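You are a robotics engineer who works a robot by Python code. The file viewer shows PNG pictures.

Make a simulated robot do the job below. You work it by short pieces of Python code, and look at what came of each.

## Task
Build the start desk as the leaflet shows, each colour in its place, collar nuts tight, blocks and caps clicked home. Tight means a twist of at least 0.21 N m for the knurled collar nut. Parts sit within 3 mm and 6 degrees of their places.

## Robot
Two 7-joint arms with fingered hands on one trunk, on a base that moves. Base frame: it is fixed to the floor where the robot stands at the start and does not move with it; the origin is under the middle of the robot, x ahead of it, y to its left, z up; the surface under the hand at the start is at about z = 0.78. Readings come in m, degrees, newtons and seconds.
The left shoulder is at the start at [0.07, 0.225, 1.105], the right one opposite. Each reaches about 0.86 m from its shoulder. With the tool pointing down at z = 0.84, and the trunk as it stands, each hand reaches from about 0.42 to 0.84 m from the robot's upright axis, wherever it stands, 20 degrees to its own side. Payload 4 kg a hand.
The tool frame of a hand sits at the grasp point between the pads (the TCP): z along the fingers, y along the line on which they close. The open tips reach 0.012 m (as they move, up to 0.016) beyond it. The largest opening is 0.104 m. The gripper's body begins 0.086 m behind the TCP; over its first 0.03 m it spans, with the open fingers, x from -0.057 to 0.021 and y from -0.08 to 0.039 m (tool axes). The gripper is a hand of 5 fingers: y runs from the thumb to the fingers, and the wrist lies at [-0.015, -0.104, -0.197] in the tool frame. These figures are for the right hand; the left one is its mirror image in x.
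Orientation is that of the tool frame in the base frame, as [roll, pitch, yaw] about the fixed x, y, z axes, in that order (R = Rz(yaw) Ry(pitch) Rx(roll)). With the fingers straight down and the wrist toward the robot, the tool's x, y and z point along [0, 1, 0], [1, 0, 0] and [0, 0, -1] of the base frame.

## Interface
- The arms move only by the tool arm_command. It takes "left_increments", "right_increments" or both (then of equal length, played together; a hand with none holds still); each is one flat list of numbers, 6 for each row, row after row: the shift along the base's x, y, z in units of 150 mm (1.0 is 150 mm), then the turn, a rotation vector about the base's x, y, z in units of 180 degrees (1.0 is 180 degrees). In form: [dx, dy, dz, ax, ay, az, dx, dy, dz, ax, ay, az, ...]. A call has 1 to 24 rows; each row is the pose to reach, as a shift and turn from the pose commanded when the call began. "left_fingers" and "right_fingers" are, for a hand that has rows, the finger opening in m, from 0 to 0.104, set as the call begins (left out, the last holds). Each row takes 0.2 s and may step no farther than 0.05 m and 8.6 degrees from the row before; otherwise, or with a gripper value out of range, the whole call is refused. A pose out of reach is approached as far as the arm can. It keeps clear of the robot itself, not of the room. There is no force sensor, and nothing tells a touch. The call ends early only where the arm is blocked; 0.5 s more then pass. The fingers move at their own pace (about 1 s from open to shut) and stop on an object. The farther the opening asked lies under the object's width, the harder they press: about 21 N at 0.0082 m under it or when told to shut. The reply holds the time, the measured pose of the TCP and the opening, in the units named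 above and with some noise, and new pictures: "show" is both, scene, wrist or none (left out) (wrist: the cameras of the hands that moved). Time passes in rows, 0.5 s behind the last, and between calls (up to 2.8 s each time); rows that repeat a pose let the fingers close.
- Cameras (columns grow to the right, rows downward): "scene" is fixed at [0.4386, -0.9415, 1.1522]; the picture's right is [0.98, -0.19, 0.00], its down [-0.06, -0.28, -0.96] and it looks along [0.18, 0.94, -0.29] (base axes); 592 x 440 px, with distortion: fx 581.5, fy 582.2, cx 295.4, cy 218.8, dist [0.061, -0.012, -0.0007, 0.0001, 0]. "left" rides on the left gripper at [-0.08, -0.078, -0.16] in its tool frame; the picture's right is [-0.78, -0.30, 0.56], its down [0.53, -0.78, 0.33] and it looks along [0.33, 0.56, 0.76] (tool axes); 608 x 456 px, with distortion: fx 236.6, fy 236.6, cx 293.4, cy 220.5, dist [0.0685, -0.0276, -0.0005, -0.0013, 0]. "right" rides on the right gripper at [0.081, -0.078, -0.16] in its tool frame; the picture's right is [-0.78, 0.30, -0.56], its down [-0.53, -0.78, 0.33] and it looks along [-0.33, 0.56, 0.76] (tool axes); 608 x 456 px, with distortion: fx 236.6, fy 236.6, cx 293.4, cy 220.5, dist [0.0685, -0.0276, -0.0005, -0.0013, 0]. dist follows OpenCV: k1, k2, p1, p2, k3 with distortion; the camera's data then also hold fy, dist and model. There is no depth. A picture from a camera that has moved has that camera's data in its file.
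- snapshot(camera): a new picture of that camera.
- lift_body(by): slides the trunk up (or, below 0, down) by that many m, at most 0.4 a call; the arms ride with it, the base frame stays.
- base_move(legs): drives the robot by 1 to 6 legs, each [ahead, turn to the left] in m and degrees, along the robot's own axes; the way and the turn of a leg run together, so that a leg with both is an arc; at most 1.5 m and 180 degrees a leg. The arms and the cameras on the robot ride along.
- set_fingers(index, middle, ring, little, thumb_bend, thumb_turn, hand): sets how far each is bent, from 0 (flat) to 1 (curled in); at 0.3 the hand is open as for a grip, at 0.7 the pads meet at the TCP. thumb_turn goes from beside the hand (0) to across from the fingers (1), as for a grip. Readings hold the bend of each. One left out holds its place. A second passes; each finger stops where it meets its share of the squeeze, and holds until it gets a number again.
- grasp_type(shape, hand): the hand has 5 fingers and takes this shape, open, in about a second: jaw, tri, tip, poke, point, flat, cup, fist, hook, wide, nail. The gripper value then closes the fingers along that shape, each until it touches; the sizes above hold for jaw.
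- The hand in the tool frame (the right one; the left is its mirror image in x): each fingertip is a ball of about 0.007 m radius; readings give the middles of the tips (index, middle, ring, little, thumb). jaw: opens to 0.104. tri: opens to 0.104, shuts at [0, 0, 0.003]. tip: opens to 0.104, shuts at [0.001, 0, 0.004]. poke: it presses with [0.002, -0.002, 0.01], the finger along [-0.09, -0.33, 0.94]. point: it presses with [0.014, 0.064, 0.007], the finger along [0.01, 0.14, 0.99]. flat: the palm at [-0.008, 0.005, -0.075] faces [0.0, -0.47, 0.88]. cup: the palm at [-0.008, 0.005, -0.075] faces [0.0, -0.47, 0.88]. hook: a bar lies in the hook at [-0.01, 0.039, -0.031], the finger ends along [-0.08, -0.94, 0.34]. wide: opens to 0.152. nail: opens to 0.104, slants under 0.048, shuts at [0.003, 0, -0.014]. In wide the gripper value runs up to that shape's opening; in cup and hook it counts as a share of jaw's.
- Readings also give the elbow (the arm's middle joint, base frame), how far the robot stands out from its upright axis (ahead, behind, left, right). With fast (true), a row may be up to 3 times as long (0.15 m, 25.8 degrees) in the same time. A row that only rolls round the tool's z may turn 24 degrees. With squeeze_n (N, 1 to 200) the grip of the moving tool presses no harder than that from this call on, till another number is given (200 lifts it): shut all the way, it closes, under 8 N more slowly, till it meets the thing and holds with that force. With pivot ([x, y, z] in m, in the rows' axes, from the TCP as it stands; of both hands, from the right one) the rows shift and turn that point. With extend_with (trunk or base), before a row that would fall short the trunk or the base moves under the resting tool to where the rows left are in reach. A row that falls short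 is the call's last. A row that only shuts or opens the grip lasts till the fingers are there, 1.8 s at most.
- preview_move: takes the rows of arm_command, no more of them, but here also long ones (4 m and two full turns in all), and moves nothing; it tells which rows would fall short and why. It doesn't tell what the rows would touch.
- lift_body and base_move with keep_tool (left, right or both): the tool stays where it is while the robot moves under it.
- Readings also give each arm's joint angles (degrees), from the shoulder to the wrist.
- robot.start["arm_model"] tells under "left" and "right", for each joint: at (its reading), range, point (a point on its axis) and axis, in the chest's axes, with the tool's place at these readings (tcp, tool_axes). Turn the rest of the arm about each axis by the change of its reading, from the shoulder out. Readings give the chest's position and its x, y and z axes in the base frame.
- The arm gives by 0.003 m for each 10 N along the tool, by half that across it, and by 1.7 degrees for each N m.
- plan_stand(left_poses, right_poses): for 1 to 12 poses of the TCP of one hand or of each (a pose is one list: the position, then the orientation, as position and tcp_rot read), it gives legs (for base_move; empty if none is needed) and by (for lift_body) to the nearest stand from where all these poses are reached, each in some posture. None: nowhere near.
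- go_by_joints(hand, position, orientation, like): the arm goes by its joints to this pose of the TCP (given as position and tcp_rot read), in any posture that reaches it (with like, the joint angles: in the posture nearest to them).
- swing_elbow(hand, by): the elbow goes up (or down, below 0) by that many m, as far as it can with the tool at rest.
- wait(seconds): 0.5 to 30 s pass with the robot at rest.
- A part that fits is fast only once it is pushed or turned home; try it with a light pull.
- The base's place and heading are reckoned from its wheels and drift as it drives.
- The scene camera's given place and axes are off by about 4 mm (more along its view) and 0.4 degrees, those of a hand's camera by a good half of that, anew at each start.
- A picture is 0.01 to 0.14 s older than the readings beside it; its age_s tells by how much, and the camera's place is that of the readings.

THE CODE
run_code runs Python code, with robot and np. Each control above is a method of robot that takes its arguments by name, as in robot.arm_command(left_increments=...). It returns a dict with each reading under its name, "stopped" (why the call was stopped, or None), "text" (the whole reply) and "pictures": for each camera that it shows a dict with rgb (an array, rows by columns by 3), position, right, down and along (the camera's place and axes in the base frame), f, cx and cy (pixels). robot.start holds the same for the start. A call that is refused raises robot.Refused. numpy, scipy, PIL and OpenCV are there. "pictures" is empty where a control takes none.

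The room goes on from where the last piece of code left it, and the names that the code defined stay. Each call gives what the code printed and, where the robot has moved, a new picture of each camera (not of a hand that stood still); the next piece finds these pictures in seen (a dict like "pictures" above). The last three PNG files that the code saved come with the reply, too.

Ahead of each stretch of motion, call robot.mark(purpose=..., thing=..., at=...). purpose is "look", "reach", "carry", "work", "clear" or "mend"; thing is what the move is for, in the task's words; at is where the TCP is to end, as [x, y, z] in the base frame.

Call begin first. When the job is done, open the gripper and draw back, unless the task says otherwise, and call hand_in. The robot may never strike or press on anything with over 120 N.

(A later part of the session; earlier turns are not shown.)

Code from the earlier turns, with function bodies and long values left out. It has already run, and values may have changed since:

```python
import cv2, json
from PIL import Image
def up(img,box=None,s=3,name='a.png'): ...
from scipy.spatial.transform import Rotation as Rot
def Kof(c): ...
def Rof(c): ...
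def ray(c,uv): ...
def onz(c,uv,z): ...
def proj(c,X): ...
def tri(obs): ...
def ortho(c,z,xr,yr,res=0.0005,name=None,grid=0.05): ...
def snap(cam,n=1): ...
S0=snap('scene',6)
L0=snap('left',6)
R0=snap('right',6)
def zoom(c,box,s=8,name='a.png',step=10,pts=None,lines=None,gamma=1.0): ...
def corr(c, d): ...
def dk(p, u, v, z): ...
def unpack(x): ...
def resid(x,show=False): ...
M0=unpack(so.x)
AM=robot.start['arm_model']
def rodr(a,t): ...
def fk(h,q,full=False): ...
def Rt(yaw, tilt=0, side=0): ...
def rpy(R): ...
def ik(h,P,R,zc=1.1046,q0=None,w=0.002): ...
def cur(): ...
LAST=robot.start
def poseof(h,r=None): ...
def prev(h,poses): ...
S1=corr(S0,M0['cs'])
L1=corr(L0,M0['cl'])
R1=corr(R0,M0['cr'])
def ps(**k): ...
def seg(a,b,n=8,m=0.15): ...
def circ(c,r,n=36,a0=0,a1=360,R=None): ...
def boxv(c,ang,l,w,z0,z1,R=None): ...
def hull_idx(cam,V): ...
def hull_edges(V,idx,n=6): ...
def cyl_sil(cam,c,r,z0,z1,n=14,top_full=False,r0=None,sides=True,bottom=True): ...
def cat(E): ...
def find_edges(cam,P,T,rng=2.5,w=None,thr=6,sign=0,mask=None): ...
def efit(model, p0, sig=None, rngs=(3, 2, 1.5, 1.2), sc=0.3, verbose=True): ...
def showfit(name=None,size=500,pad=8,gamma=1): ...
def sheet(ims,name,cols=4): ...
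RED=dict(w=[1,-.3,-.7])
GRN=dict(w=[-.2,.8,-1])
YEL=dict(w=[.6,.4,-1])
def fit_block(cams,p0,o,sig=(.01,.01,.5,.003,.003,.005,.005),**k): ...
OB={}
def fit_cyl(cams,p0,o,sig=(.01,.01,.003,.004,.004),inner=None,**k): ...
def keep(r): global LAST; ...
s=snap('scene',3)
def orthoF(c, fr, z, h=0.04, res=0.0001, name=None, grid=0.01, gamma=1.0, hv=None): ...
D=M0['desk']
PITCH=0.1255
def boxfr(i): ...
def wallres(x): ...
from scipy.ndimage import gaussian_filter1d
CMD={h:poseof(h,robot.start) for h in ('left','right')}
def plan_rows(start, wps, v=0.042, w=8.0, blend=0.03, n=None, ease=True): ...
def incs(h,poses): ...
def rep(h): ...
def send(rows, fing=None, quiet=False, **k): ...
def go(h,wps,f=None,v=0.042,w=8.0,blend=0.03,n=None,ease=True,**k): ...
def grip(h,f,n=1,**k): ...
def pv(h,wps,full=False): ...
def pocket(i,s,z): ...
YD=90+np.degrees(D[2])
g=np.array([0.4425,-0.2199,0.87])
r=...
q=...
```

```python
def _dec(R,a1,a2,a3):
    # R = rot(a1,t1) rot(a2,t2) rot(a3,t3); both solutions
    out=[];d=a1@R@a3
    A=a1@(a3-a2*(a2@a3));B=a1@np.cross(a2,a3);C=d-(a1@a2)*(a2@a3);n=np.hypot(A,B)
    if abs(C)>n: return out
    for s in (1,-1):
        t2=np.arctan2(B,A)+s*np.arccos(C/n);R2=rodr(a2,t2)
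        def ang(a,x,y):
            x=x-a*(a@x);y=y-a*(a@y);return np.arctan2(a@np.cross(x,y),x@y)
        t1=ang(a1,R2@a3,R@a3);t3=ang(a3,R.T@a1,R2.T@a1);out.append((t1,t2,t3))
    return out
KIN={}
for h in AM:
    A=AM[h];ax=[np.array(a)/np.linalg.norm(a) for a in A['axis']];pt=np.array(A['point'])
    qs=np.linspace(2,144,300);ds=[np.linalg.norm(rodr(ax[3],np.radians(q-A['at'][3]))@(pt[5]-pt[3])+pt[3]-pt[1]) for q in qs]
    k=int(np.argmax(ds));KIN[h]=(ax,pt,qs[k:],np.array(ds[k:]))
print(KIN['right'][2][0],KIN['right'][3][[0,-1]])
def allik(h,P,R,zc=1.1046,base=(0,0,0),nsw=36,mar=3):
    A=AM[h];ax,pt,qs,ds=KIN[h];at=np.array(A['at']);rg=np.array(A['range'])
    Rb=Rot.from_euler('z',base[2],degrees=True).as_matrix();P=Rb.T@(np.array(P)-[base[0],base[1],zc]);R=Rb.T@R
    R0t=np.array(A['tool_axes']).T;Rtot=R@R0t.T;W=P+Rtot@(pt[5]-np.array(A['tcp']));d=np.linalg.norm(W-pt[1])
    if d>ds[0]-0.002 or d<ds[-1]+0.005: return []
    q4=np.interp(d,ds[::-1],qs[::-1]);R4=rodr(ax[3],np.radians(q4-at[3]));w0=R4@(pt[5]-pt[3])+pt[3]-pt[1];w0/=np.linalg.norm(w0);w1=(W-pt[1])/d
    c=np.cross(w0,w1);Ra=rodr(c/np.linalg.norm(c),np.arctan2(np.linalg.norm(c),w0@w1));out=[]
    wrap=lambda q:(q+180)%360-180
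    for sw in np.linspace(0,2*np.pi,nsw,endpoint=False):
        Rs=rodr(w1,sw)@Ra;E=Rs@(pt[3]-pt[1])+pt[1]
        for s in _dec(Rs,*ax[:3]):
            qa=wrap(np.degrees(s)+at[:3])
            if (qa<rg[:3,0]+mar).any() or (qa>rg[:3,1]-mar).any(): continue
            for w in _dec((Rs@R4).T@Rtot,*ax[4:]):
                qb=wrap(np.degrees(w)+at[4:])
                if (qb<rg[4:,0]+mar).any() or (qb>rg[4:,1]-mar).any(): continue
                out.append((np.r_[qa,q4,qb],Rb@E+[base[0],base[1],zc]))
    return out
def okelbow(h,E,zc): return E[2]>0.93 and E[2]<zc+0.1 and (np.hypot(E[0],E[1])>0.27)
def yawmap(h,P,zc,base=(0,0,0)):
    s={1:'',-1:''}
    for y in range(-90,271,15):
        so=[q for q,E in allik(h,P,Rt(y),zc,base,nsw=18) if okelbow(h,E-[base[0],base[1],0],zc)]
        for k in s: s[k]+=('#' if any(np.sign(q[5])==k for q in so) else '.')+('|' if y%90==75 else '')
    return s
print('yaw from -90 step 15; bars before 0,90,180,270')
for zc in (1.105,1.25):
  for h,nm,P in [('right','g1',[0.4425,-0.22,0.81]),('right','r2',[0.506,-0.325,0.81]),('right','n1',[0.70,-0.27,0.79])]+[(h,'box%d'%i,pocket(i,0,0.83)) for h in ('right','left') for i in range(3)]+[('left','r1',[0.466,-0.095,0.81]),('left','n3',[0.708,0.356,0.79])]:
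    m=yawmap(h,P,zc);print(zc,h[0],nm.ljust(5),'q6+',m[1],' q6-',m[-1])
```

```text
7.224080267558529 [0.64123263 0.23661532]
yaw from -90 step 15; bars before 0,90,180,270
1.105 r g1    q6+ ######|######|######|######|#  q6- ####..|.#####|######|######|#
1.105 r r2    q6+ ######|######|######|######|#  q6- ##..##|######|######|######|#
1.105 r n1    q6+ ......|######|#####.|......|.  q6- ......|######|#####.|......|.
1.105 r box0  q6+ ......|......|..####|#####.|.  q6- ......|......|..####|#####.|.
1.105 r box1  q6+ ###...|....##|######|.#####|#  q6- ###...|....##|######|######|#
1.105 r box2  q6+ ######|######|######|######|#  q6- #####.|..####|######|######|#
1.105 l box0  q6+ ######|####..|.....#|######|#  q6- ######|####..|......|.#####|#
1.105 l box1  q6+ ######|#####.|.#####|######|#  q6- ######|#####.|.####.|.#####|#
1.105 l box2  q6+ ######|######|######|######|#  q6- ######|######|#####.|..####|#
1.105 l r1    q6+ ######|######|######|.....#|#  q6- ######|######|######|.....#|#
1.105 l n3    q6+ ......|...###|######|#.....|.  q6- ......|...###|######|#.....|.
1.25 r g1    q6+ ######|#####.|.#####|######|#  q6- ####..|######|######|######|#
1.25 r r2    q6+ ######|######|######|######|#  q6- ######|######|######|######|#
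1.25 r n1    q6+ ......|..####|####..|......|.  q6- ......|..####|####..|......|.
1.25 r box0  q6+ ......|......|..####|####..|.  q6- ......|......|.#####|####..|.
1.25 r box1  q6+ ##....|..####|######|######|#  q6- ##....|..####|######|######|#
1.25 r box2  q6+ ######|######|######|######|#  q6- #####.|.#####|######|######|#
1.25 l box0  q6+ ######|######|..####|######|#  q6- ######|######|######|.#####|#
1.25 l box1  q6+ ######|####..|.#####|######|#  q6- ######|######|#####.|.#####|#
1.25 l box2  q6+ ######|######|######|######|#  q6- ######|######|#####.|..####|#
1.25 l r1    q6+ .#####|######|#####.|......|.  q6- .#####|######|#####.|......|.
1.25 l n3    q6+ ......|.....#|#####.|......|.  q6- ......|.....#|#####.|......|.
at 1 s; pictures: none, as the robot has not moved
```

```python
def best(h,P,R,zc,sg,base=(0,0,0),near=None):
    rg=np.array(AM[h]['range']);mid=rg.mean(1);half=(rg[:,1]-rg[:,0])/2
    so=[(q,E) for q,E in allik(h,P,R,zc,base,nsw=48) if np.sign(q[5])==sg and E[2]>0.92]
    if not so: return None
    cost=lambda q:(np.abs((q-mid)/half)**4*[1,1,1,0,1,1,.5]).sum()+(0 if near is None else ((q-near)**2).sum()/150**2)
    return min(so,key=lambda s:cost(s[0]))
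def tab(h,L,zc,base=(0,0,0),sgs=(1,-1)):
    for nm,P,R in L:
        o=[best(h,P,R,zc,sg,base) for sg in sgs]
        print(h[0],zc,nm.ljust(10),' | '.join('none'.ljust(50) if b is None else (str(b[0].round(0).astype(int).tolist())+str(b[1].round(2).tolist())).ljust(58) for b in o))
g=[0.4425,-0.22,0.81]
LR=[('g1 198',g,Rt(198)),('g1 18',g,Rt(18)),('r2',[0.506,-0.325,0.81],Rt(128))]+[('pk%d'%i,pocket(i,-1,0.82),Rt(YD)) for i in (2,1,0)]+[('n1',[0.70,-0.27,0.79],Rt(110))]+[('b2 %d'%y,pocket(2,0,0.85),Rt(y)) for y in (30,70,150,190,230)]+[('b1 %d'%y,pocket(1,0,0.85),Rt(y)) for y in (70,150,190,230)]
LL=[('g2',[0.5385,0.3676,0.81],Rt(87)),('r4',[0.648,0.3135,0.81],Rt(122,0,25)),('r1',[0.466,-0.095,0.81],Rt(128.6))]+[('pk%d'%i,pocket(i,1,0.82),Rt(YD)) for i in (0,1,2)]+[('b0 %d'%y,pocket(0,0,0.85),Rt(y)) for y in (-60,-20,20,60,140)]
for zc in (1.105,1.25): tab('right',LR,zc);tab('left',LL,zc)
print(Rt(122,0,25))
```

```text
r 1.105 g1 198     [67, 59, -77, 101, -67, 73, 105][0.24, -0.5, 1.04]         | [57, 58, -64, 101, 108, -78, -73][0.24, -0.49, 1.01]      
r 1.105 g1 18      [101, 35, -122, 120, -109, 98, -21][0.35, -0.4, 1.15]      | [94, 38, -113, 120, 67, -104, 156][0.34, -0.41, 1.11]     
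r 1.105 r2         [32, 70, -38, 106, -100, 55, 168][0.15, -0.53, 1.01]       | [32, 70, -38, 106, 80, -55, -12][0.15, -0.53, 1.01]       
r 1.105 pk2        [89, 28, -107, 127, -140, 74, -89][0.37, -0.37, 1.09]      | [74, 31, -92, 127, 36, -83, 80][0.35, -0.38, 1.02]        
r 1.105 pk1        [94, 2, -110, 117, -133, 78, -73][0.4, -0.22, 1.12]        | [82, 6, -101, 117, 41, -87, 97][0.4, -0.24, 1.06]         
r 1.105 pk0        [92, -19, -107, 99, -128, 81, -72][0.38, -0.1, 1.11]       | [75, -16, -97, 99, 39, -94, 95][0.37, -0.12, 1.02]        
r 1.105 n1         [98, -15, 130, 66, 109, 50, 92][0.39, -0.15, 1.14]         | [58, 36, -51, 66, 59, -58, 0][0.31, -0.41, 0.97]          
r 1.105 b2 30      [107, -3, -115, 104, -90, 97, -18][0.39, -0.19, 1.19]      | [107, -3, -115, 104, 90, -97, 162][0.39, -0.19, 1.19]     
r 1.105 b2 70      [110, 5, -118, 119, -112, 84, -42][0.38, -0.23, 1.21]      | [98, 10, -108, 119, 61, -96, 132][0.4, -0.26, 1.15]       
r 1.105 b2 150     [83, 36, -94, 122, -118, 54, -147][0.35, -0.4, 1.07]       | [68, 35, -77, 122, 59, -66, 26][0.33, -0.4, 1.0]          
r 1.105 b2 190     [82, 34, -90, 107, -79, 55, 148][0.35, -0.39, 1.06]        | [68, 32, -73, 107, 92, -67, -31][0.34, -0.38, 1.0]        
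r 1.105 b2 230     [87, 22, -97, 91, -56, 73, 100][0.38, -0.33, 1.09]         | [76, 22, -81, 91, 113, -83, -74][0.37, -0.33, 1.03]       
r 1.105 b1 70      [108, -16, -112, 104, -104, 88, -40][0.37, -0.12, 1.19]    | [97, -12, -105, 104, 67, -100, 136][0.39, -0.14, 1.14]    
r 1.105 b1 150     [85, 14, -96, 116, -126, 60, -128][0.39, -0.28, 1.08]      | [79, 14, -91, 116, 52, -65, 47][0.39, -0.28, 1.04]        
r 1.105 b1 190     [78, 15, -87, 103, -93, 56, 166][0.39, -0.29, 1.04]        | [72, 14, -81, 103, 83, -62, -15][0.38, -0.29, 1.01]       
r 1.105 b1 230     [83, 5, -91, 85, -63, 71, 113][0.4, -0.24, 1.06]           | [73, 4, -79, 85, 105, -80, -63][0.39, -0.23, 1.01]        
l 1.105 g2         [56, 74, -67, 107, -124, 52, -142][0.17, 0.54, 1.05]       | [40, 71, -47, 107, 54, -57, 34][0.16, 0.53, 1.02]         
l 1.105 r4         [91, 30, -112, 73, -126, 84, -105][0.36, 0.38, 1.1]        | [76, 32, -85, 73, 37, -93, 66][0.35, 0.38, 1.03]          
l 1.105 r1         [96, -13, -114, 87, -107, 93, -40][0.39, 0.14, 1.13]       | [87, -9, -104, 87, 62, -103, 136][0.39, 0.15, 1.08]       
l 1.105 pk0        none                                               | none                                              
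l 1.105 pk1        [97, 35, -120, 142, -136, 94, -48][0.35, 0.4, 1.13]        | [81, 40, -104, 142, 39, -103, 121][0.33, 0.42, 1.06]      
l 1.105 pk2        [101, 10, -118, 123, -122, 88, -43][0.39, 0.27, 1.16]      | [96, 13, -112, 123, 55, -94, 133][0.39, 0.28, 1.13]       
l 1.105 b0 -60     [82, 63, -92, 115, -60, 90, 80][0.24, 0.51, 1.08]          | [69, 62, -76, 115, 116, -96, -97][0.23, 0.51, 1.05]       
l 1.105 b0 -20     [50, 74, -57, 122, -67, 76, 111][0.16, 0.54, 1.04]         | [50, 74, -57, 122, 113, -76, -69][0.16, 0.54, 1.04]       
l 1.105 b0 20      [18, 86, -30, 135, -83, 51, 150][0.1, 0.55, 1.08]          | [18, 86, -30, 135, 97, -51, -30][0.1, 0.55, 1.08]         
l 1.105 b0 60      none                                               | none                                              
l 1.105 b0 140     none                                               | none                                              
r 1.25 g1 198     [52, 52, -78, 87, -73, 63, 92][0.25, -0.47, 1.12]          | [38, 48, -56, 87, 96, -74, -85][0.22, -0.46, 1.07]        
r 1.25 g1 18      [80, 30, -125, 106, -126, 90, -18][0.36, -0.37, 1.19]      | [3, -3, -16, 106, -40, -104, 76][0.11, -0.2, 0.92]        
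r 1.25 r2         [27, 62, -50, 93, -104, 38, 159][0.16, -0.51, 1.1]         | [20, 58, -38, 93, 73, -43, -23][0.15, -0.5, 1.08]         
r 1.25 pk2        [76, 23, -121, 113, -160, 64, -79][0.37, -0.34, 1.17]      | [30, 27, -69, 113, 8, -76, 55][0.23, -0.36, 0.99]         
r 1.25 pk1        [69, 4, -115, 104, -156, 76, -78][0.37, -0.23, 1.12]       | [24, 6, -70, 104, -5, -84, 54][0.21, -0.24, 0.95]         
r 1.25 pk0        [10, -18, -64, 86, 155, 81, -134][0.13, -0.11, 0.95]       | [25, -13, -78, 86, -11, -85, 61][0.21, -0.13, 0.96]       
r 1.25 n1         [53, 28, -59, 46, -113, 38, 168][0.31, -0.37, 1.08]        | [48, 25, -43, 46, 56, -44, -16][0.31, -0.35, 1.06]        
r 1.25 b2 30      [86, -6, -124, 93, -107, 93, -15][0.39, -0.17, 1.22]       | [72, 1, -108, 93, 57, -108, 158][0.38, -0.21, 1.14]       
r 1.25 b2 70      [84, 4, -123, 108, -135, 87, -41][0.4, -0.23, 1.2]         | [11, -1, -50, 108, -27, -101, 62][0.15, -0.21, 0.93]      
r 1.25 b2 150     [60, 34, -93, 111, -137, 47, -153][0.31, -0.39, 1.11]      | [39, 31, -68, 111, 41, -60, 10][0.26, -0.38, 1.03]        
r 1.25 b2 190     [60, 30, -86, 97, -93, 52, 138][0.33, -0.37, 1.1]          | [47, 28, -70, 97, 78, -63, -44][0.3, -0.36, 1.05]         
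r 1.25 b2 230     [67, 19, -92, 80, -72, 72, 93][0.36, -0.31, 1.12]          | [57, 18, -77, 80, 96, -81, -85][0.34, -0.31, 1.08]        
r 1.25 b1 70      [76, -13, -116, 93, -133, 96, -43][0.37, -0.13, 1.16]      | [14, -15, -62, 93, -33, -105, 72][0.15, -0.12, 0.95]      
r 1.25 b1 150     [62, 14, -99, 105, -146, 54, -135][0.36, -0.28, 1.09]      | [44, 14, -80, 105, 30, -64, 27][0.3, -0.28, 1.02]         
r 1.25 b1 190     [56, 13, -86, 93, -107, 53, 154][0.34, -0.28, 1.07]        | [51, 12, -80, 93, 69, -59, -28][0.33, -0.28, 1.05]        
r 1.25 b1 230     [67, 3, -95, 74, -74, 66, 102][0.37, -0.22, 1.12]          | [58, 2, -82, 74, 94, -75, -76][0.35, -0.22, 1.08]         
l 1.25 g2         [43, 64, -72, 94, -140, 36, -134][0.18, 0.51, 1.14]        | [24, 59, -44, 94, 41, -43, 32][0.16, 0.5, 1.09]           
l 1.25 r4         [73, 23, -109, 55, -135, 72, -102][0.37, 0.34, 1.15]       | [51, 21, -61, 55, 9, -82, 59][0.32, 0.33, 1.06]           
l 1.25 r1         [74, -14, -118, 73, -126, 89, -42][0.37, 0.13, 1.15]       | [40, -10, -75, 73, 1, -106, 107][0.28, 0.15, 1.01]        
l 1.25 pk0        none                                               | [2, 62, -53, 135, -3, -79, 89][0.09, 0.51, 1.08]          
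l 1.25 pk1        [-10, 14, -31, 126, 157, 87, -130][0.03, 0.29, 0.93]       | [-6, 19, -36, 126, -20, -89, 56][0.05, 0.32, 0.93]        
l 1.25 pk2        [1, -3, -41, 109, 147, 91, -127][0.09, 0.2, 0.92]          | [10, 6, -51, 109, -24, -97, 64][0.14, 0.24, 0.93]         
l 1.25 b0 -60     [63, 57, -93, 104, -74, 79, 71][0.25, 0.49, 1.16]          | [53, 57, -79, 104, 102, -85, -108][0.23, 0.49, 1.13]      
l 1.25 b0 -20     [38, 67, -65, 111, -79, 64, 99][0.17, 0.52, 1.14]          | [25, 64, -50, 111, 97, -70, -80][0.15, 0.51, 1.11]        
l 1.25 b0 20      [10, 74, -43, 122, -100, 41, 142][0.1, 0.54, 1.15]         | [10, 74, -43, 122, 81, -41, -38][0.1, 0.54, 1.15]         
l 1.25 b0 60      [4, 76, -47, 134, -156, 41, -139][0.09, 0.54, 1.15]        | [4, 76, -47, 134, 24, -41, 41][0.09, 0.54, 1.15]          
l 1.25 b0 140     [-18, 4, -15, 134, 146, 97, -124][-0.01, 0.25, 0.93]       | [-16, 11, -19, 134, -31, -101, 62][-0.0, 0.28, 0.93]      
[[-4.80269956e-01  8.48048096e-01 -2.23953558e-01]
 [ 7.68592593e-01  5.29919264e-01  3.58400612e-01]
 [ 4.22618262e-01  1.38777878e-16 -9.06307787e-01]]
at 1 s; pictures: none, as the robot has not moved
```

```python
UA=np.radians(18.4)
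def uvz(P): 
    P=np.asarray(P);return np.stack([P[...,0]*np.cos(UA)+P[...,1]*np.sin(UA),-P[...,0]*np.sin(UA)+P[...,1]*np.cos(UA),P[...,2]],-1)
def quad(a,b,c,d,n=40):
    s,t=np.meshgrid(np.linspace(0,1,n),np.linspace(0,1,n));s=s.ravel()[:,None];t=t.ravel()[:,None];a,b,c,d=map(np.array,(a,b,c,d))
    return (a*(1-s)+b*s)*(1-t)+(d*(1-s)+c*s)*t
from scipy.spatial import cKDTree
ev=np.array([np.sin(UA),-np.cos(UA),0])
OBST={'leaf':quad((0.525,0.215,0.78),(0.695,-0.171,0.78),(0.833,-0.109,1.044),(0.662,0.275,1.044),90),
      'belt':quad((0.802,-0.317,0.78),np.array((0.802,-0.317,0.78))+ev*0.42,np.array((0.933,-0.287,1.044))+ev*0.42,(0.933,-0.287,1.044),90)}
TREES={k:cKDTree(v) for k,v in OBST.items()}
def handsph(h,op=0.04):
    m=1 if h=='right' else -1;o=op/2+0.007
    S=[(0,o,0.003,.008),(0,-o,0.003,.008),(0.004,o+0.008,-0.02,.009),(0,-o-0.005,-0.025,.01),(0.01,0.045,-0.045,.01),(-0.01,0.04,-0.04,.011),(-0.03,0.04,-0.04,.011),(-0.047,0.033,-0.045,.011),(-0.012,0.015,-0.031,.009),(-0.04,0.01,-0.04,.01),
       (0.012,0.03,-0.085,.013),(-0.015,0.03,-0.085,.014),(-0.045,0.028,-0.083,.013),(0.005,-0.035,-0.055,.014),(0.005,-0.03,-0.09,.02),(0.002,0,-0.105,.02),(-0.037,0,-0.105,.02),(-0.015,-0.035,-0.125,.035),(-0.015,-0.06,-0.145,.043),(-0.015,-0.085,-0.175,.045),(-0.015,-0.104,-0.197,.05),(0.081,-0.078,-0.16,.02),(0.05,-0.075,-0.16,.015)]
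    S=np.array(S);S[:,0]*=m;return S
def clear(h,P,R,op=0.04,E=None):
    S=handsph(h,op);X=S[:,:3]@R.T+P;r=S[:,3]
    if E is not None:
        W=X[20];X=np.vstack([X,[W+(E-W)*t for t in np.linspace(.1,1,10)]]);r=np.r_[r,np.full(10,0.055)]
    o={}
    for k,T in TREES.items():
        d=T.query(X)[0]-r;o[k]=(round(float(d.min()),3),int(d.argmin()))
    d=0.868-uvz(X)[:,0]-r;o['wall']=(round(float(d.min()),3),int(d.argmin()))
    return o
zc=1.2246
qa=np.array(LAST['right_joint angles']);g=np.array([0.4425,-0.2199,0.90])
qb,E=best('right',g,Rt(198),zc,-1);print(qb.round(0))
for t in np.linspace(0,1,11):
    P,R,pts=fk('right',qa+(qb-qa)*t,True);P=P+[0,0,zc];print(round(t,1),P.round(2),R[:,2].round(2),clear('right',P,R,0.1,pts[3]+[0,0,zc]))
```

```text
[ 54.  57. -64.  99. 106. -76. -75.]
0.0 [ 0.6  -0.1   1.15] [ 0.  0. -1.] {'leaf': (0.179, 0), 'belt': (0.342, 0), 'wall': (0.259, 2)}
0.1 [ 0.55 -0.02  1.13] [-0.27  0.39 -0.88] {'leaf': (0.175, 2), 'belt': (0.394, 12), 'wall': (0.278, 2)}
0.2 [0.51 0.03 1.17] [-0.49  0.71 -0.5 ] {'leaf': (0.201, 2), 'belt': (0.44, 12), 'wall': (0.302, 2)}
0.3 [0.5  0.05 1.24] [-0.5   0.87  0.04] {'leaf': (0.234, 2), 'belt': (0.436, 20), 'wall': (0.305, 2)}
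0.4 [0.55 0.02 1.3 ] [-0.23  0.81  0.54] {'leaf': (0.251, 2), 'belt': (0.417, 20), 'wall': (0.279, 2)}
0.5 [ 0.63 -0.04  1.31] [0.24 0.59 0.77] {'leaf': (0.23, 2), 'belt': (0.351, 21), 'wall': (0.238, 0)}
0.6 [ 0.7  -0.11  1.24] [0.72 0.28 0.64] {'leaf': (0.167, 2), 'belt': (0.317, 21), 'wall': (0.202, 0)}
0.7 [ 0.72 -0.18  1.13] [0.98 0.02 0.18] {'leaf': (0.108, 0), 'belt': (0.246, 1), 'wall': (0.21, 0)}
0.8 [ 0.67 -0.21  1.01] [ 0.91 -0.12 -0.39] {'leaf': (0.106, 0), 'belt': (0.214, 1), 'wall': (0.274, 0)}
0.9 [ 0.57 -0.22  0.92] [ 0.53 -0.11 -0.84] {'leaf': (0.16, 0), 'belt': (0.257, 1), 'wall': (0.364, 7)}
1.0 [ 0.44 -0.22  0.9 ] [ 0. -0. -1.] {'leaf': (0.245, 7), 'belt': (0.356, 1), 'wall': (0.453, 20)}
at 1 s; pictures: none, as the robot has not moved
```

```python
robot.mark(purpose='reach',thing='green block',at=[0.4425,-0.2199,0.806])
def lift(by,keep_tool=None):
    z0=LAST['chest position'][2]
    r=keep(robot.lift_body(by=by,**({'keep_tool':keep_tool} if keep_tool else {})))
    for h in CMD:
        if keep_tool not in (h,'both'): CMD[h]=(CMD[h][0]+[0,0,by],CMD[h][1])
        rep(h)
    return r
lift(0.12)
g=np.array([0.4425,-0.2199,0.885])
r=keep(robot.go_by_joints(hand='right',position=g.tolist(),orientation=rpy(Rt(198)).tolist(),like=qb.tolist()))
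CMD['right']=(g,Rt(198));print(r['text']);rep('right')
VIEWS={}
def look(cam,name,n=3):
    c=snap(cam,n);c['cam']=cam;c['read']={k:v for k,v in LAST.items() if k not in('pictures','text')};VIEWS[name]=c;return c
VIEWS['S0']=dict(S0,cam='scene');VIEWS['L0']=dict(L0,cam='left');VIEWS['R0']=dict(R0,cam='right')
c=look('right','R1');look('left','L1');print(c['position'])
up(c['rgb'],None,2.5,'r.png');up(VIEWS['L1']['rgb'],None,2.5,'l.png')
```

```text
left t=2.9 P [0.4944, 0.3127, 1.181] rpy [-180.0, 0.0, 90.0] err mm [-0.5, 1.1, 0.0] deg [0.0, 0.0, 0.0] open 0.1036 q [66, 58, -28, 117, 67, -107, 39] chest 1.224
right t=2.9 P [0.5989, -0.0987, 1.1466] rpy [-179.9, 0.0, 90.0] err mm [-0.5, -0.6, -0.5] deg [0.0, 0.1, 0.0] open 0.104 q [87, 29, -65, 97, -124, 97, -122] chest 1.224
t: 8.5
left_position: [0.4943, 0.3125, 1.1813]
left_tcp_rot: [179.9, 0.0, 90.0]
left_opening: 0.1036
left_shape: jaw
left_bend: [0.3, 0.3, 0.3, 0.3, 0.3, 0.97]
left_fingertips: [[-0.0066, 0.0576, 0.003], [0.0099, 0.0585, 0.0038], [0.0278, 0.0598, 0.0006], [0.0435, 0.0565, -0.0187], [0.0, -0.0597, 0.0021]]
left_joint angles: [65.9, 58.1, -27.5, 116.8, 67.0, -106.6, 38.8]
left_elbow: [0.2468, 0.5022, 1.1664]
right_position: [0.4421, -0.2199, 0.8853]
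right_tcp_rot: [179.9, 0.2, -161.9]
right_opening: 0.104
right_shape: tip
right_bend: [0.3, 0.93, 0.95, 0.96, 0.3, 0.97]
right_fingertips: [[-0.0001, 0.0589, 0.0023], [-0.0097, -0.004, -0.0472], [-0.0252, -0.0068, -0.0547], [-0.036, -0.0079, -0.0604], [0.0002, -0.0599, 0.0015]]
right_joint angles: [50.5, 55.7, -61.8, 97.9, 104.2, -76.1, -76.3]
right_elbow: [0.2292, -0.4878, 1.1036]
trunk travel left (down, up): [-0.72, 0.22]
robot x, y, heading: [0.0004, -0.0038, -0.0]
stands out: [0.571, 0.27, 0.581, 0.565]
chest position: [0.0001, 0.0012, 1.2255]
chest axes: [[1.0, 0.0, -0.0001], [0.0, 1.0, 0.0], [0.0001, 0.0, 1.0]]
right t=8.5 P [0.4421, -0.2199, 0.8853] rpy [179.9, 0.2, -161.9] err mm [-0.4, 0.0, 0.3] deg [0.2, -0.2, 0.1] open 0.104 q [50, 56, -62, 98, 104, -76, -76] chest 1.226
[ 0.39   -0.3191  1.044 ]
at 9 s; pictures: scene, right, left, r.png, l.png
```

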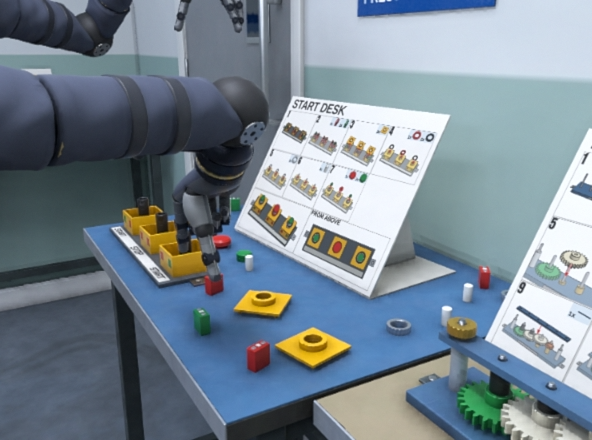

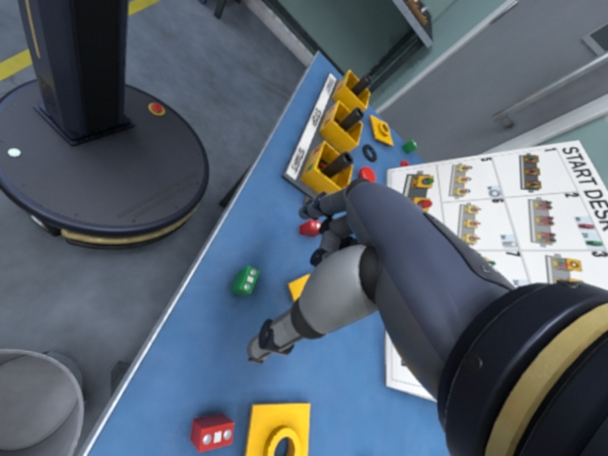

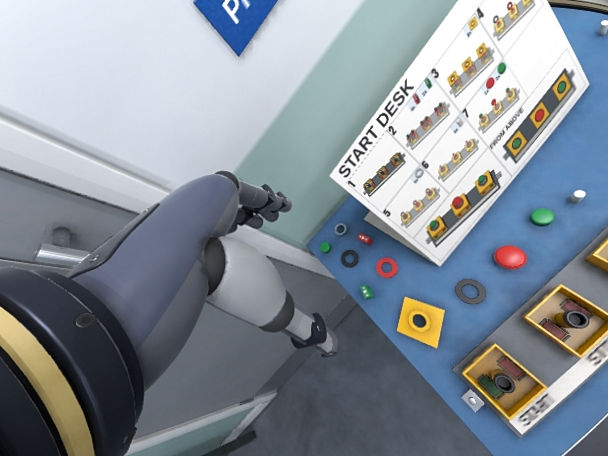

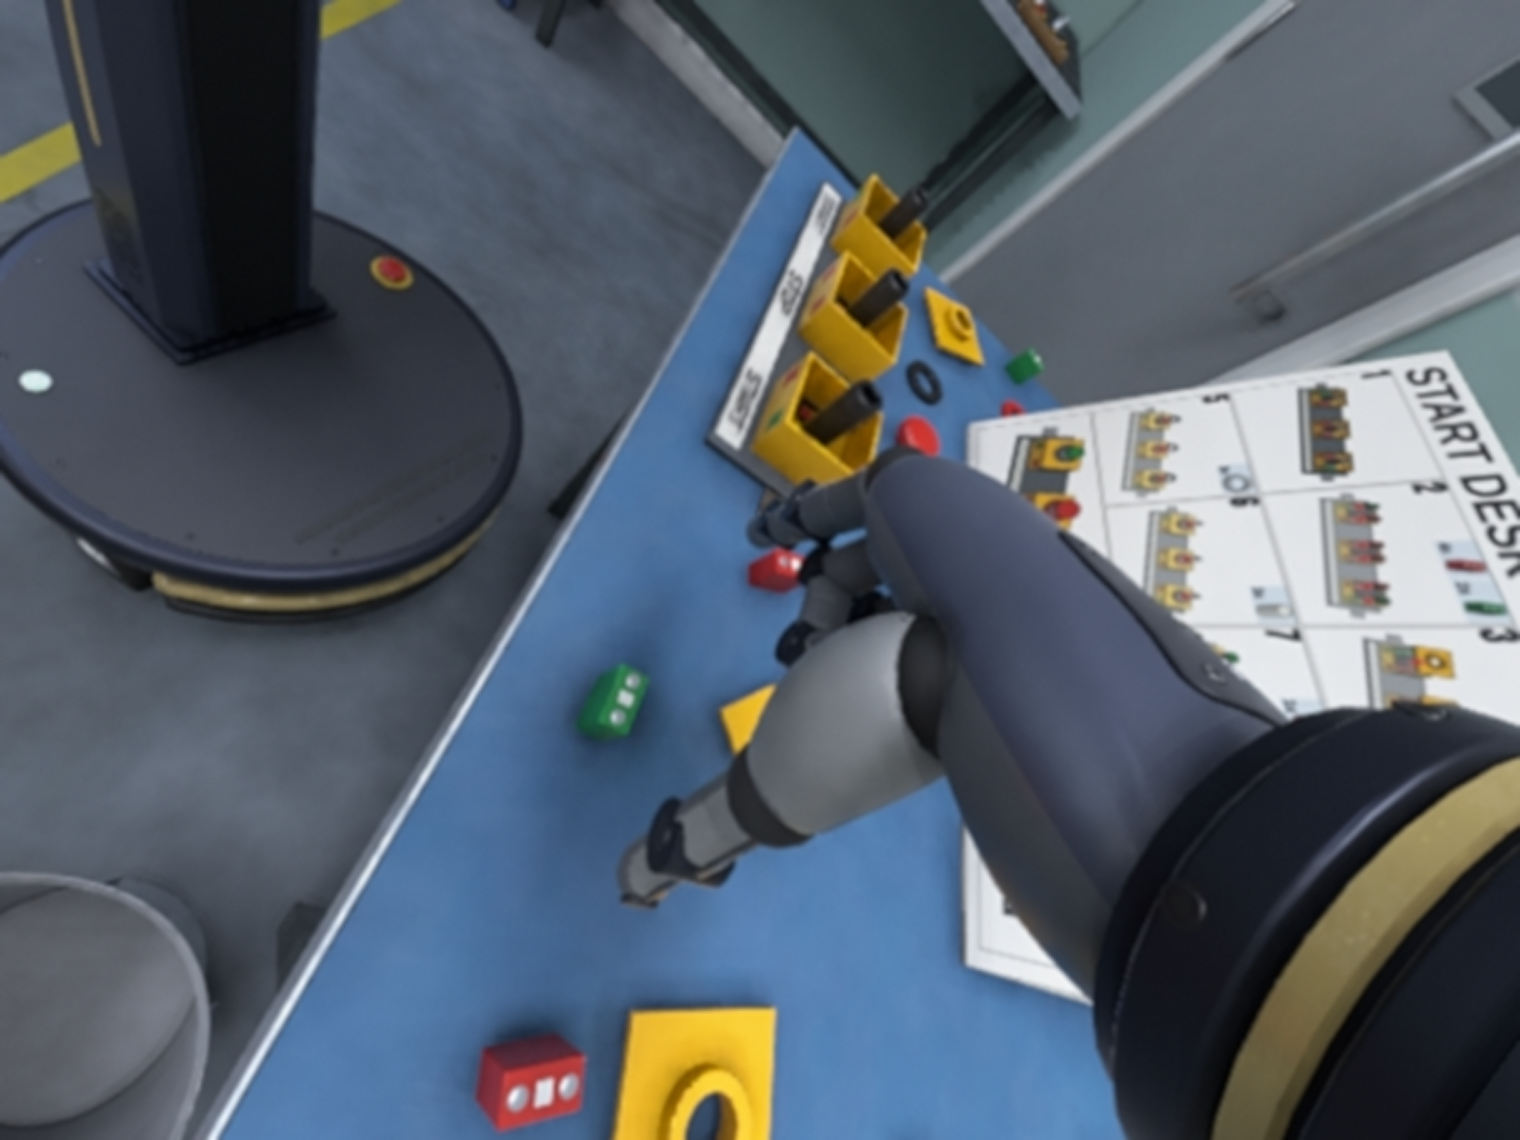

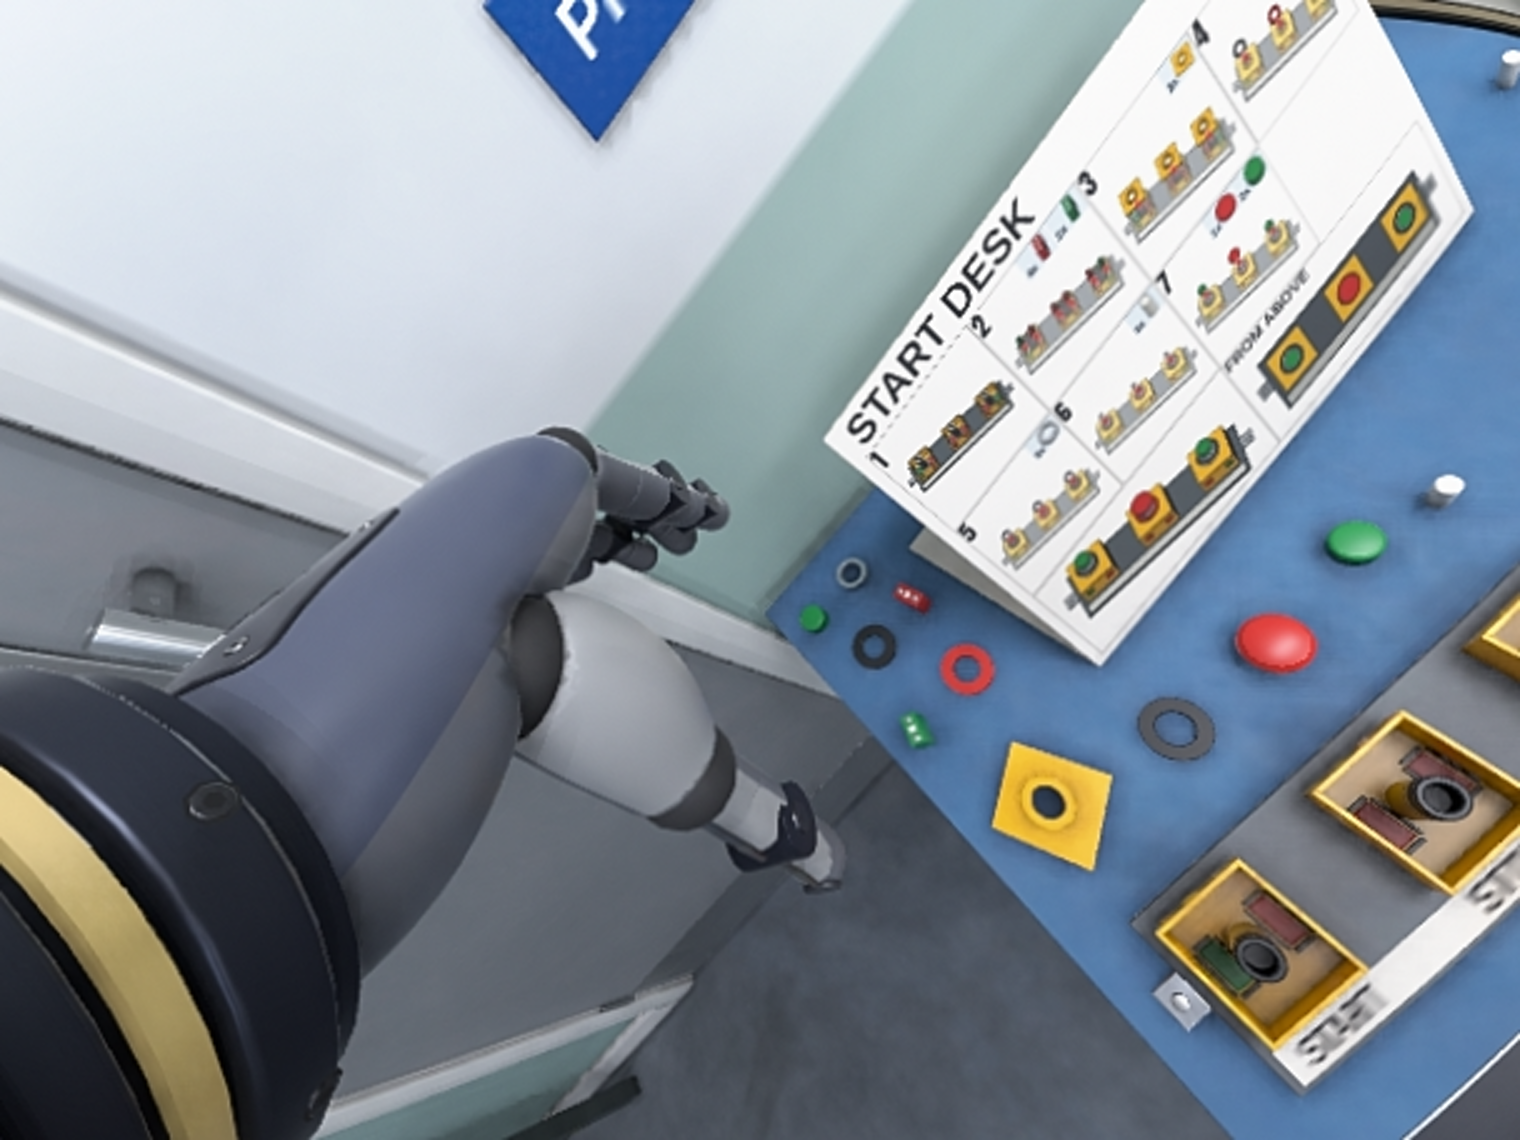

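```python
PRM={}  # name -> [value, prior mean, sigma]
def addp(n,v,s): 
    v=np.atleast_1d(np.array(v,float));PRM[n]=[v.copy(),v.copy(),np.broadcast_to(np.array(s,float),v.shape).copy()]
addp('scene',np.zeros(6),[.004,.004,.008,.007,.007,.007]);PRM['scene'][0]=M0['cs'].copy()
for h,k in (('left','cl'),('right','cr')): addp(h,np.zeros(6),[.0023]*3+[.004]*3);PRM[h][0]=M0[k].copy()
addp('desk',M0['desk'],[.01,.01,.05]);addp('pitch',0.1255,.003);addp('box',[0.0339,0.0310,0.8238,0.789],[.002,.002,.01,.01]);addp('stem',[0.0105,0.0075,0.852],[.002,.002,.01])
addp('zt',0.7805,.003);addp('blk',[0.026,0.014,0.028],.001);addp('lid',[0.034,0.007,0.0115,0.014],[.002,.003,.002,.003])
for k in ('r1','r2','r3','r4','g1','g2'): addp(k,[OB[k][0],OB[k][1],np.radians(OB[k][2])],[.02,.02,.3])
addp('lA',[0.5337,-0.1636,-0.4258],[.02,.02,.3]);addp('lB',M0['lidB'],[.02,.02,.3]);addp('lC',M0['lidC'],[.02,.02,.3])
for k in ('p1','p2','p3','n1','n2','n3','c1','c2','c3','w1','w2','w3'): addp(k,OB[k],.02)
addp('pin',[0.0065,0.024],.002);addp('gcap',[0.014,0.012],.002);addp('ring',[0.0224,0.0035],.002);addp('rcap',[0.02,0.007,0.0155],.003);addp('nut',[0.0165,0.009,0.011],.002)
def val(): return {k:v[0] for k,v in PRM.items()}
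def camv(name,m=None):
    m=m or val();c=VIEWS[name];d=m[c['cam']]+(m['j'+name] if 'j'+name in m else 0)
    return corr(c,d)
def sq(fr,h,z,n=8):
    C=[dk(fr,a*h,b*h,z) for a,b in ((1,1),(-1,1),(-1,-1),(1,-1))]
    return [seg(C[i],C[(i+1)%4],n,0.12) for i in range(4)]
def bfr(m,i):
    b=dk(m['desk'],0,(1-i)*m['pitch'][0],0);return np.array([b[0],b[1],m['desk'][2]])
def objedges(o,m,c,st):
    zt=m['zt'][0]
    if o[0]=='B':
        fr=bfr(m,int(o[1]));b=m['box']
        return [(cat(sq(fr,b[0],b[2])+sq(fr,b[1],b[2])),dict(w=[.5,.5,0],thr=8))]
    if o[0]=='S':
        fr=bfr(m,int(o[1]));s=m['stem']
        return [(cat([circ([fr[0],fr[1],s[2]],s[1],14),circ([fr[0],fr[1],s[2]],s[0],14)]),dict(thr=8))]
    if o[0] in 'rg':
        p=m[o];b=m['blk'];V=boxv(p[:2],p[2],b[0],b[1],zt,zt+b[2])
        if o not in st: st[o]=hull_idx(c,V)
        return [(cat(hull_edges(V,st[o],4)),RED if o[0]=='r' else GRN)]
    if o[0]=='l':
        p=m[o];l=m['lid'];E=sq(p,l[0],zt+l[1])
        if o not in st: st[o]=[i for i in range(4) if np.cross(E[i][1][0],[0,0,1])@(c['position']-E[i][0][0])<0.25*(c['position'][2]-zt)]
        return [(cat([E[i] for i in st[o]]),YEL)]
    if o[0]=='p': return [(cat(cyl_sil(c,m[o],m['pin'][0],zt,zt+m['pin'][1],8)),dict(w=[1,0,0]))]
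    if o in('c1','c3'): return [(cat(cyl_sil(c,m[o],m['gcap'][0],zt,zt+m['gcap'][1],10)),GRN)]
    if o=='c2': return [(cat(cyl_sil(c,m[o],m['rcap'][0],zt+m['rcap'][1],zt+m['rcap'][2],10,sides=False)),RED)]
    if o[0]=='w': return [(cat(cyl_sil(c,m[o],m['ring'][0],zt,zt+m['ring'][1],12,sides=False)),RED if o=='w2' else dict(w=[-.3,0,1]))]
    if o[0]=='n': return [(circ([*m[o],zt+m['nut'][1]],m['nut'][2],16),{}),(cat(cyl_sil(c,m[o],m['nut'][0],zt,zt+m['nut'][1],10)),{})]
SEES={}
MASKS={}
def bundle(views,free=None,rngs=(3,2,1.3),sc=0.35,commit=True,jit=(.0003,.0007)):
    for v in views:
        if VIEWS[v]['cam']!='scene' and 'j'+v not in PRM: addp('j'+v,np.zeros(6),[jit[0]]*3+[jit[1]]*3)
    m=val()
    class Tr(dict):
        def __getitem__(s,k): s.used.add(k);return dict.__getitem__(s,k)
    dep={};ST={v:{} for v in views}
    for v in views:
        for o in SEES[v]:
            t=Tr(m);t.used=set();objedges(o,t,camv(v,t),ST[v]);dep[v,o]=t.used
    names=sorted(set().union(*dep.values()))
    if free is not None: names=[n for n in names if n in free or (n[0]=='j' and 'j' in free)]
    sl={};i=0
    for n in names: sl[n]=slice(i,i+len(m[n]));i+=len(m[n])
    x=np.concatenate([m[n] for n in names]);x0=np.concatenate([PRM[n][1] for n in names]);sg=np.concatenate([PRM[n][2] for n in names])
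    def mk(x): 
        d=dict(m);d.update({n:x[sl[n]] for n in names});return d
    for rg in rngs:
        d=mk(x);F={}
        for v in views:
            c=camv(v,d)
            for o in SEES[v]: F[v,o]=[find_edges(c,*E,rng=rg,mask=MASKS.get(v),**op) for E,op in objedges(o,d,c,ST[v])]
        def rs(d,keys):
            cs={v:camv(v,d) for v in set(k[0] for k in keys)}
            return {k:np.concatenate([((proj(cs[k[0]],E[0])-e)*n).sum(1)[ok] for (E,op),(e,n,ok) in zip(objedges(k[1],d,cs[k[0]],ST[k[0]]),F[k])]) for k in keys}
        keys=list(F);r0=rs(d,keys);off={};i=0
        for k in keys: off[k]=slice(i,i+len(r0[k]));i+=len(r0[k])
        J=np.zeros((i,len(x)))
        for n in names:
            ks=[k for k in keys if n in dep[k]]
            for j in range(sl[n].start,sl[n].stop):
                x2=x.copy();x2[j]+=1e-5;r2=rs(mk(x2),ks)
                for k in ks: J[off[k],j]=(r2[k]-r0[k])/1e-5
        r=np.concatenate([r0[k] for k in keys]);dx=np.zeros(len(x));bad=(np.abs(J)>1e5).any(1)|(np.abs(r)>50);J[bad]=0;r[bad]=0
        for it in range(15):
            e=r+J@dx;s_=sc*(3 if it<3 else 1);w=1/(1+(e/s_)**2/2)/sc**2*0.3
            H=J.T@(J*w[:,None])+np.diag(1/sg**2);dx=np.linalg.solve(H,-J.T@(w*r)-(x-x0)/sg**2)
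        x=x+dx
    sd=np.sqrt(np.diag(np.linalg.inv(H)));d=mk(x);e=r+J@dx
    if commit:
        for n in names: PRM[n][0]=d[n].copy()
    bundle.sd={n:sd[sl[n]] for n in names};bundle.mad={k:round(float(np.median(np.abs(e[off[k]]))),2) if off[k].stop>off[k].start else None for k in keys}
    bundle.F=F;bundle.ST=ST
    return d
def showb(v,objs,size=330,m=None,gamma=1):
    m=m or val();c=camv(v,m);ims=[]
    for o in objs:
        efit.last=[(c,proj(c,E[0]),(lambda f:f[0][f[2]])(find_edges(c,*E,rng=1.5,**op))) for E,op in objedges(o,m,c,{})];ims.append(showfit(size=size,pad=5,gamma=gamma))
    return ims
def pp(names):
    for n in names: print(n,np.round(PRM[n][0],4).tolist(),'sd',np.round(bundle.sd.get(n,0)*1000,1).tolist() if n in bundle.sd else '')
SEES.update(S0='B0 B1 B2 S1 S2 r1 r2 g1 lA lB lC p1 p3 c1 w1 n1 r3'.split(),L0='B0 B1 S0 lC c1 c2 c3 w1 w2 w3 r4 g2 n3'.split(),R0='B2 r1 r2 g1 lA c1 p1 p2'.split(),
 L1='B0 B1 S0 S1 lC c1 c2 c3 w1 w2 w3 r4 g2 p1 p2 n3'.split(),R1='B0 B1 B2 S2 S1 g1 r2 lB lC w1 g2'.split())
import time;t=time.time()
bundle(['S0','L0','R0','L1','R1'],rngs=(4,3,2,1.3));print(time.time()-t)
pp([n for n in PRM]);print(bundle.mad)
sheet(showb('R1','B0 B1 B2 S2 g1 r2 lB lC'.split())+showb('L1','B0 B1 S0 S1 lC p1 p2'.split()),'a.png',5)
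```

```text
2.759763240814209
scene [-0.0015, -0.0027, 0.0036, -0.0016, -0.0085, 0.0056] sd [1.8, 1.7, 2.5, 1.4, 2.2, 1.9]
left [-0.0006, 0.0, 0.0025, -0.0063, 0.0038, -0.0001] sd [1.5, 1.2, 1.4, 1.9, 2.0, 2.0]
right [0.0005, -0.0011, 0.0011, 0.0011, 0.0029, -0.0005] sd [1.0, 0.8, 1.1, 1.6, 1.5, 1.9]
desk [0.3847, 0.1227, 0.3286] sd [0.9, 0.9, 2.2]
pitch [0.1247] sd [0.3]
box [0.0325, 0.0325, 0.8256, 0.789] sd [0.1, 0.1, 1.5, 10.0]
stem [0.0083, 0.0082, 0.852] sd [0.1, 0.1, 1.5]
zt [0.782] sd [1.6]
blk [0.0252, 0.0134, 0.0284] sd [0.2, 0.2, 0.3]
lid [0.0342, 0.0081, 0.0115, 0.014] sd [0.1, 0.3, 2.0, 3.0]
r1 [0.466, -0.0941, 0.6703] sd [0.5, 0.6, 18.0]
r2 [0.5061, -0.3228, 0.6789] sd [0.5, 0.5, 15.6]
r3 [0.8843, -0.1546, 0.9389] sd [1.5, 2.1, 30.4]
r4 [0.6452, 0.3129, 0.5711] sd [1.3, 1.4, 29.2]
g1 [0.4431, -0.2183, 1.8941] sd [0.5, 0.5, 19.1]
g2 [0.5368, 0.3663, -0.0883] sd [1.3, 1.5, 43.0]
lA [0.5336, -0.1615, -0.4497] sd [0.4, 0.5, 9.2]
lB [0.5769, -0.3009, 0.5668] sd [0.5, 0.5, 9.4]
lC [0.4513, 0.3008, -0.7616] sd [1.2, 1.3, 7.5]
p1 [0.5293, -0.0115] sd [0.6, 0.6]
p2 [0.7707, -0.2648] sd [0.8, 0.9]
p3 [0.8347, -0.1982] sd [1.3, 1.7]
n1 [0.6995, -0.2747] sd [0.8, 1.2]
n2 [0.9012, -0.2083] sd 
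n3 [0.7032, 0.3548] sd [1.5, 1.5]
c1 [0.526, 0.0408] sd [0.7, 0.7]
c2 [0.4892, 0.1175] sd [0.9, 1.0]
c3 [0.6827, 0.4141] sd [1.6, 1.6]
w1 [0.4653, 0.1994] sd [1.0, 1.1]
w2 [0.5677, 0.3045] sd [1.2, 1.3]
w3 [0.6264, 0.3704] sd [1.4, 1.5]
pin [0.0063, 0.0239] sd [0.1, 0.4]
gcap [0.0139, 0.0109] sd [0.1, 0.5]
ring [0.0221, 0.0024] sd [0.1, 0.4]
rcap [0.0198, 0.0095, 0.0138] sd [0.2, 2.3, 2.3]
nut [0.0106, 0.0114, 0.0107] sd [0.2, 0.5, 0.2]
jL0 [-0.0, -0.0001, 0.0002, 0.0001, -0.0003, -0.0005] sd [0.3, 0.3, 0.3, 0.6, 0.6, 0.6]
jR0 [0.0001, -0.0, -0.0, 0.0004, -0.0, -0.0003] sd [0.3, 0.3, 0.3, 0.7, 0.7, 0.6]
jL1 [0.0, 0.0001, -0.0001, -0.0003, 0.0005, 0.0005] sd [0.3, 0.3, 0.3, 0.6, 0.6, 0.6]
jR1 [-0.0001, -0.0, 0.0, -0.0003, 0.0001, 0.0003] sd [0.3, 0.3, 0.3, 0.7, 0.7, 0.6]
{('S0', 'B0'): 0.09, ('S0', 'B1'): 0.03, ('S0', 'B2'): 0.11, ('S0', 'S1'): 0.14, ('S0', 'S2'): 0.22, ('S0', 'r1'): 0.11, ('S0', 'r2'): 0.06, ('S0', 'g1'): 0.16, ('S0', 'lA'): 0.15, ('S0', 'lB'): 0.04, ('S0', 'lC'): 0.23, ('S0', 'p1'): 0.15, ('S0', 'p3'): 0.18, ('S0', 'c1'): 0.24, ('S0', 'w1'): 0.34, ('S0', 'n1'): 0.2, ('S0', 'r3'): 0.23, ('L0', 'B0'): 0.07, ('L0', 'B1'): 0.08, ('L0', 'S0'): 0.44, ('L0', 'lC'): 0.06, ('L0', 'c1'): 0.08, ('L0', 'c2'): 0.08, ('L0', 'c3'): 0.06, ('L0', 'w1'): 0.21, ('L0', 'w2'): 0.1, ('L0', 'w3'): 0.14, ('L0', 'r4'): 0.13, ('L0', 'g2'): 0.17, ('L0', 'n3'): 0.19, ('R0', 'B2'): 0.1, ('R0', 'r1'): 0.21, ('R0', 'r2'): 0.16, ('R0', 'g1'): 0.21, ('R0', 'lA'): 0.13, ('R0', 'c1'): 0.11, ('R0', 'p1'): 0.1, ('R0', 'p2'): 0.17, ('L1', 'B0'): 0.07, ('L1', 'B1'): 0.06, ('L1', 'S0'): 0.4, ('L1', 'S1'): 0.58, ('L1', 'lC'): 0.05, ('L1', 'c1'): 0.15, ('L1', 'c2'): 0.08, ('L1', 'c3'): 0.07, ('L1', 'w1'): 0.1, ('L1', 'w2'): 0.09, ('L1', 'w3'): 0.07, ('L1', 'r4'): 0.16, ('L1', 'g2'): 0.13, ('L1',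 'p1'): 0.18, ('L1', 'p2'): 0.52, ('L1', 'n3'): 0.1, ('R1', 'B0'): 0.09, ('R1', 'B1'): 0.12, ('R1', 'B2'): 0.07, ('R1', 'S2'): 0.2, ('R1', 'S1'): 0.37, ('R1', 'g1'): 0.13, ('R1', 'r2'): 0.07, ('R1', 'lB'): 0.04, ('R1', 'lC'): 0.14, ('R1', 'w1'): 0.29, ('R1', 'g2'): 0.27}
at 9 s; pictures: a.png
```

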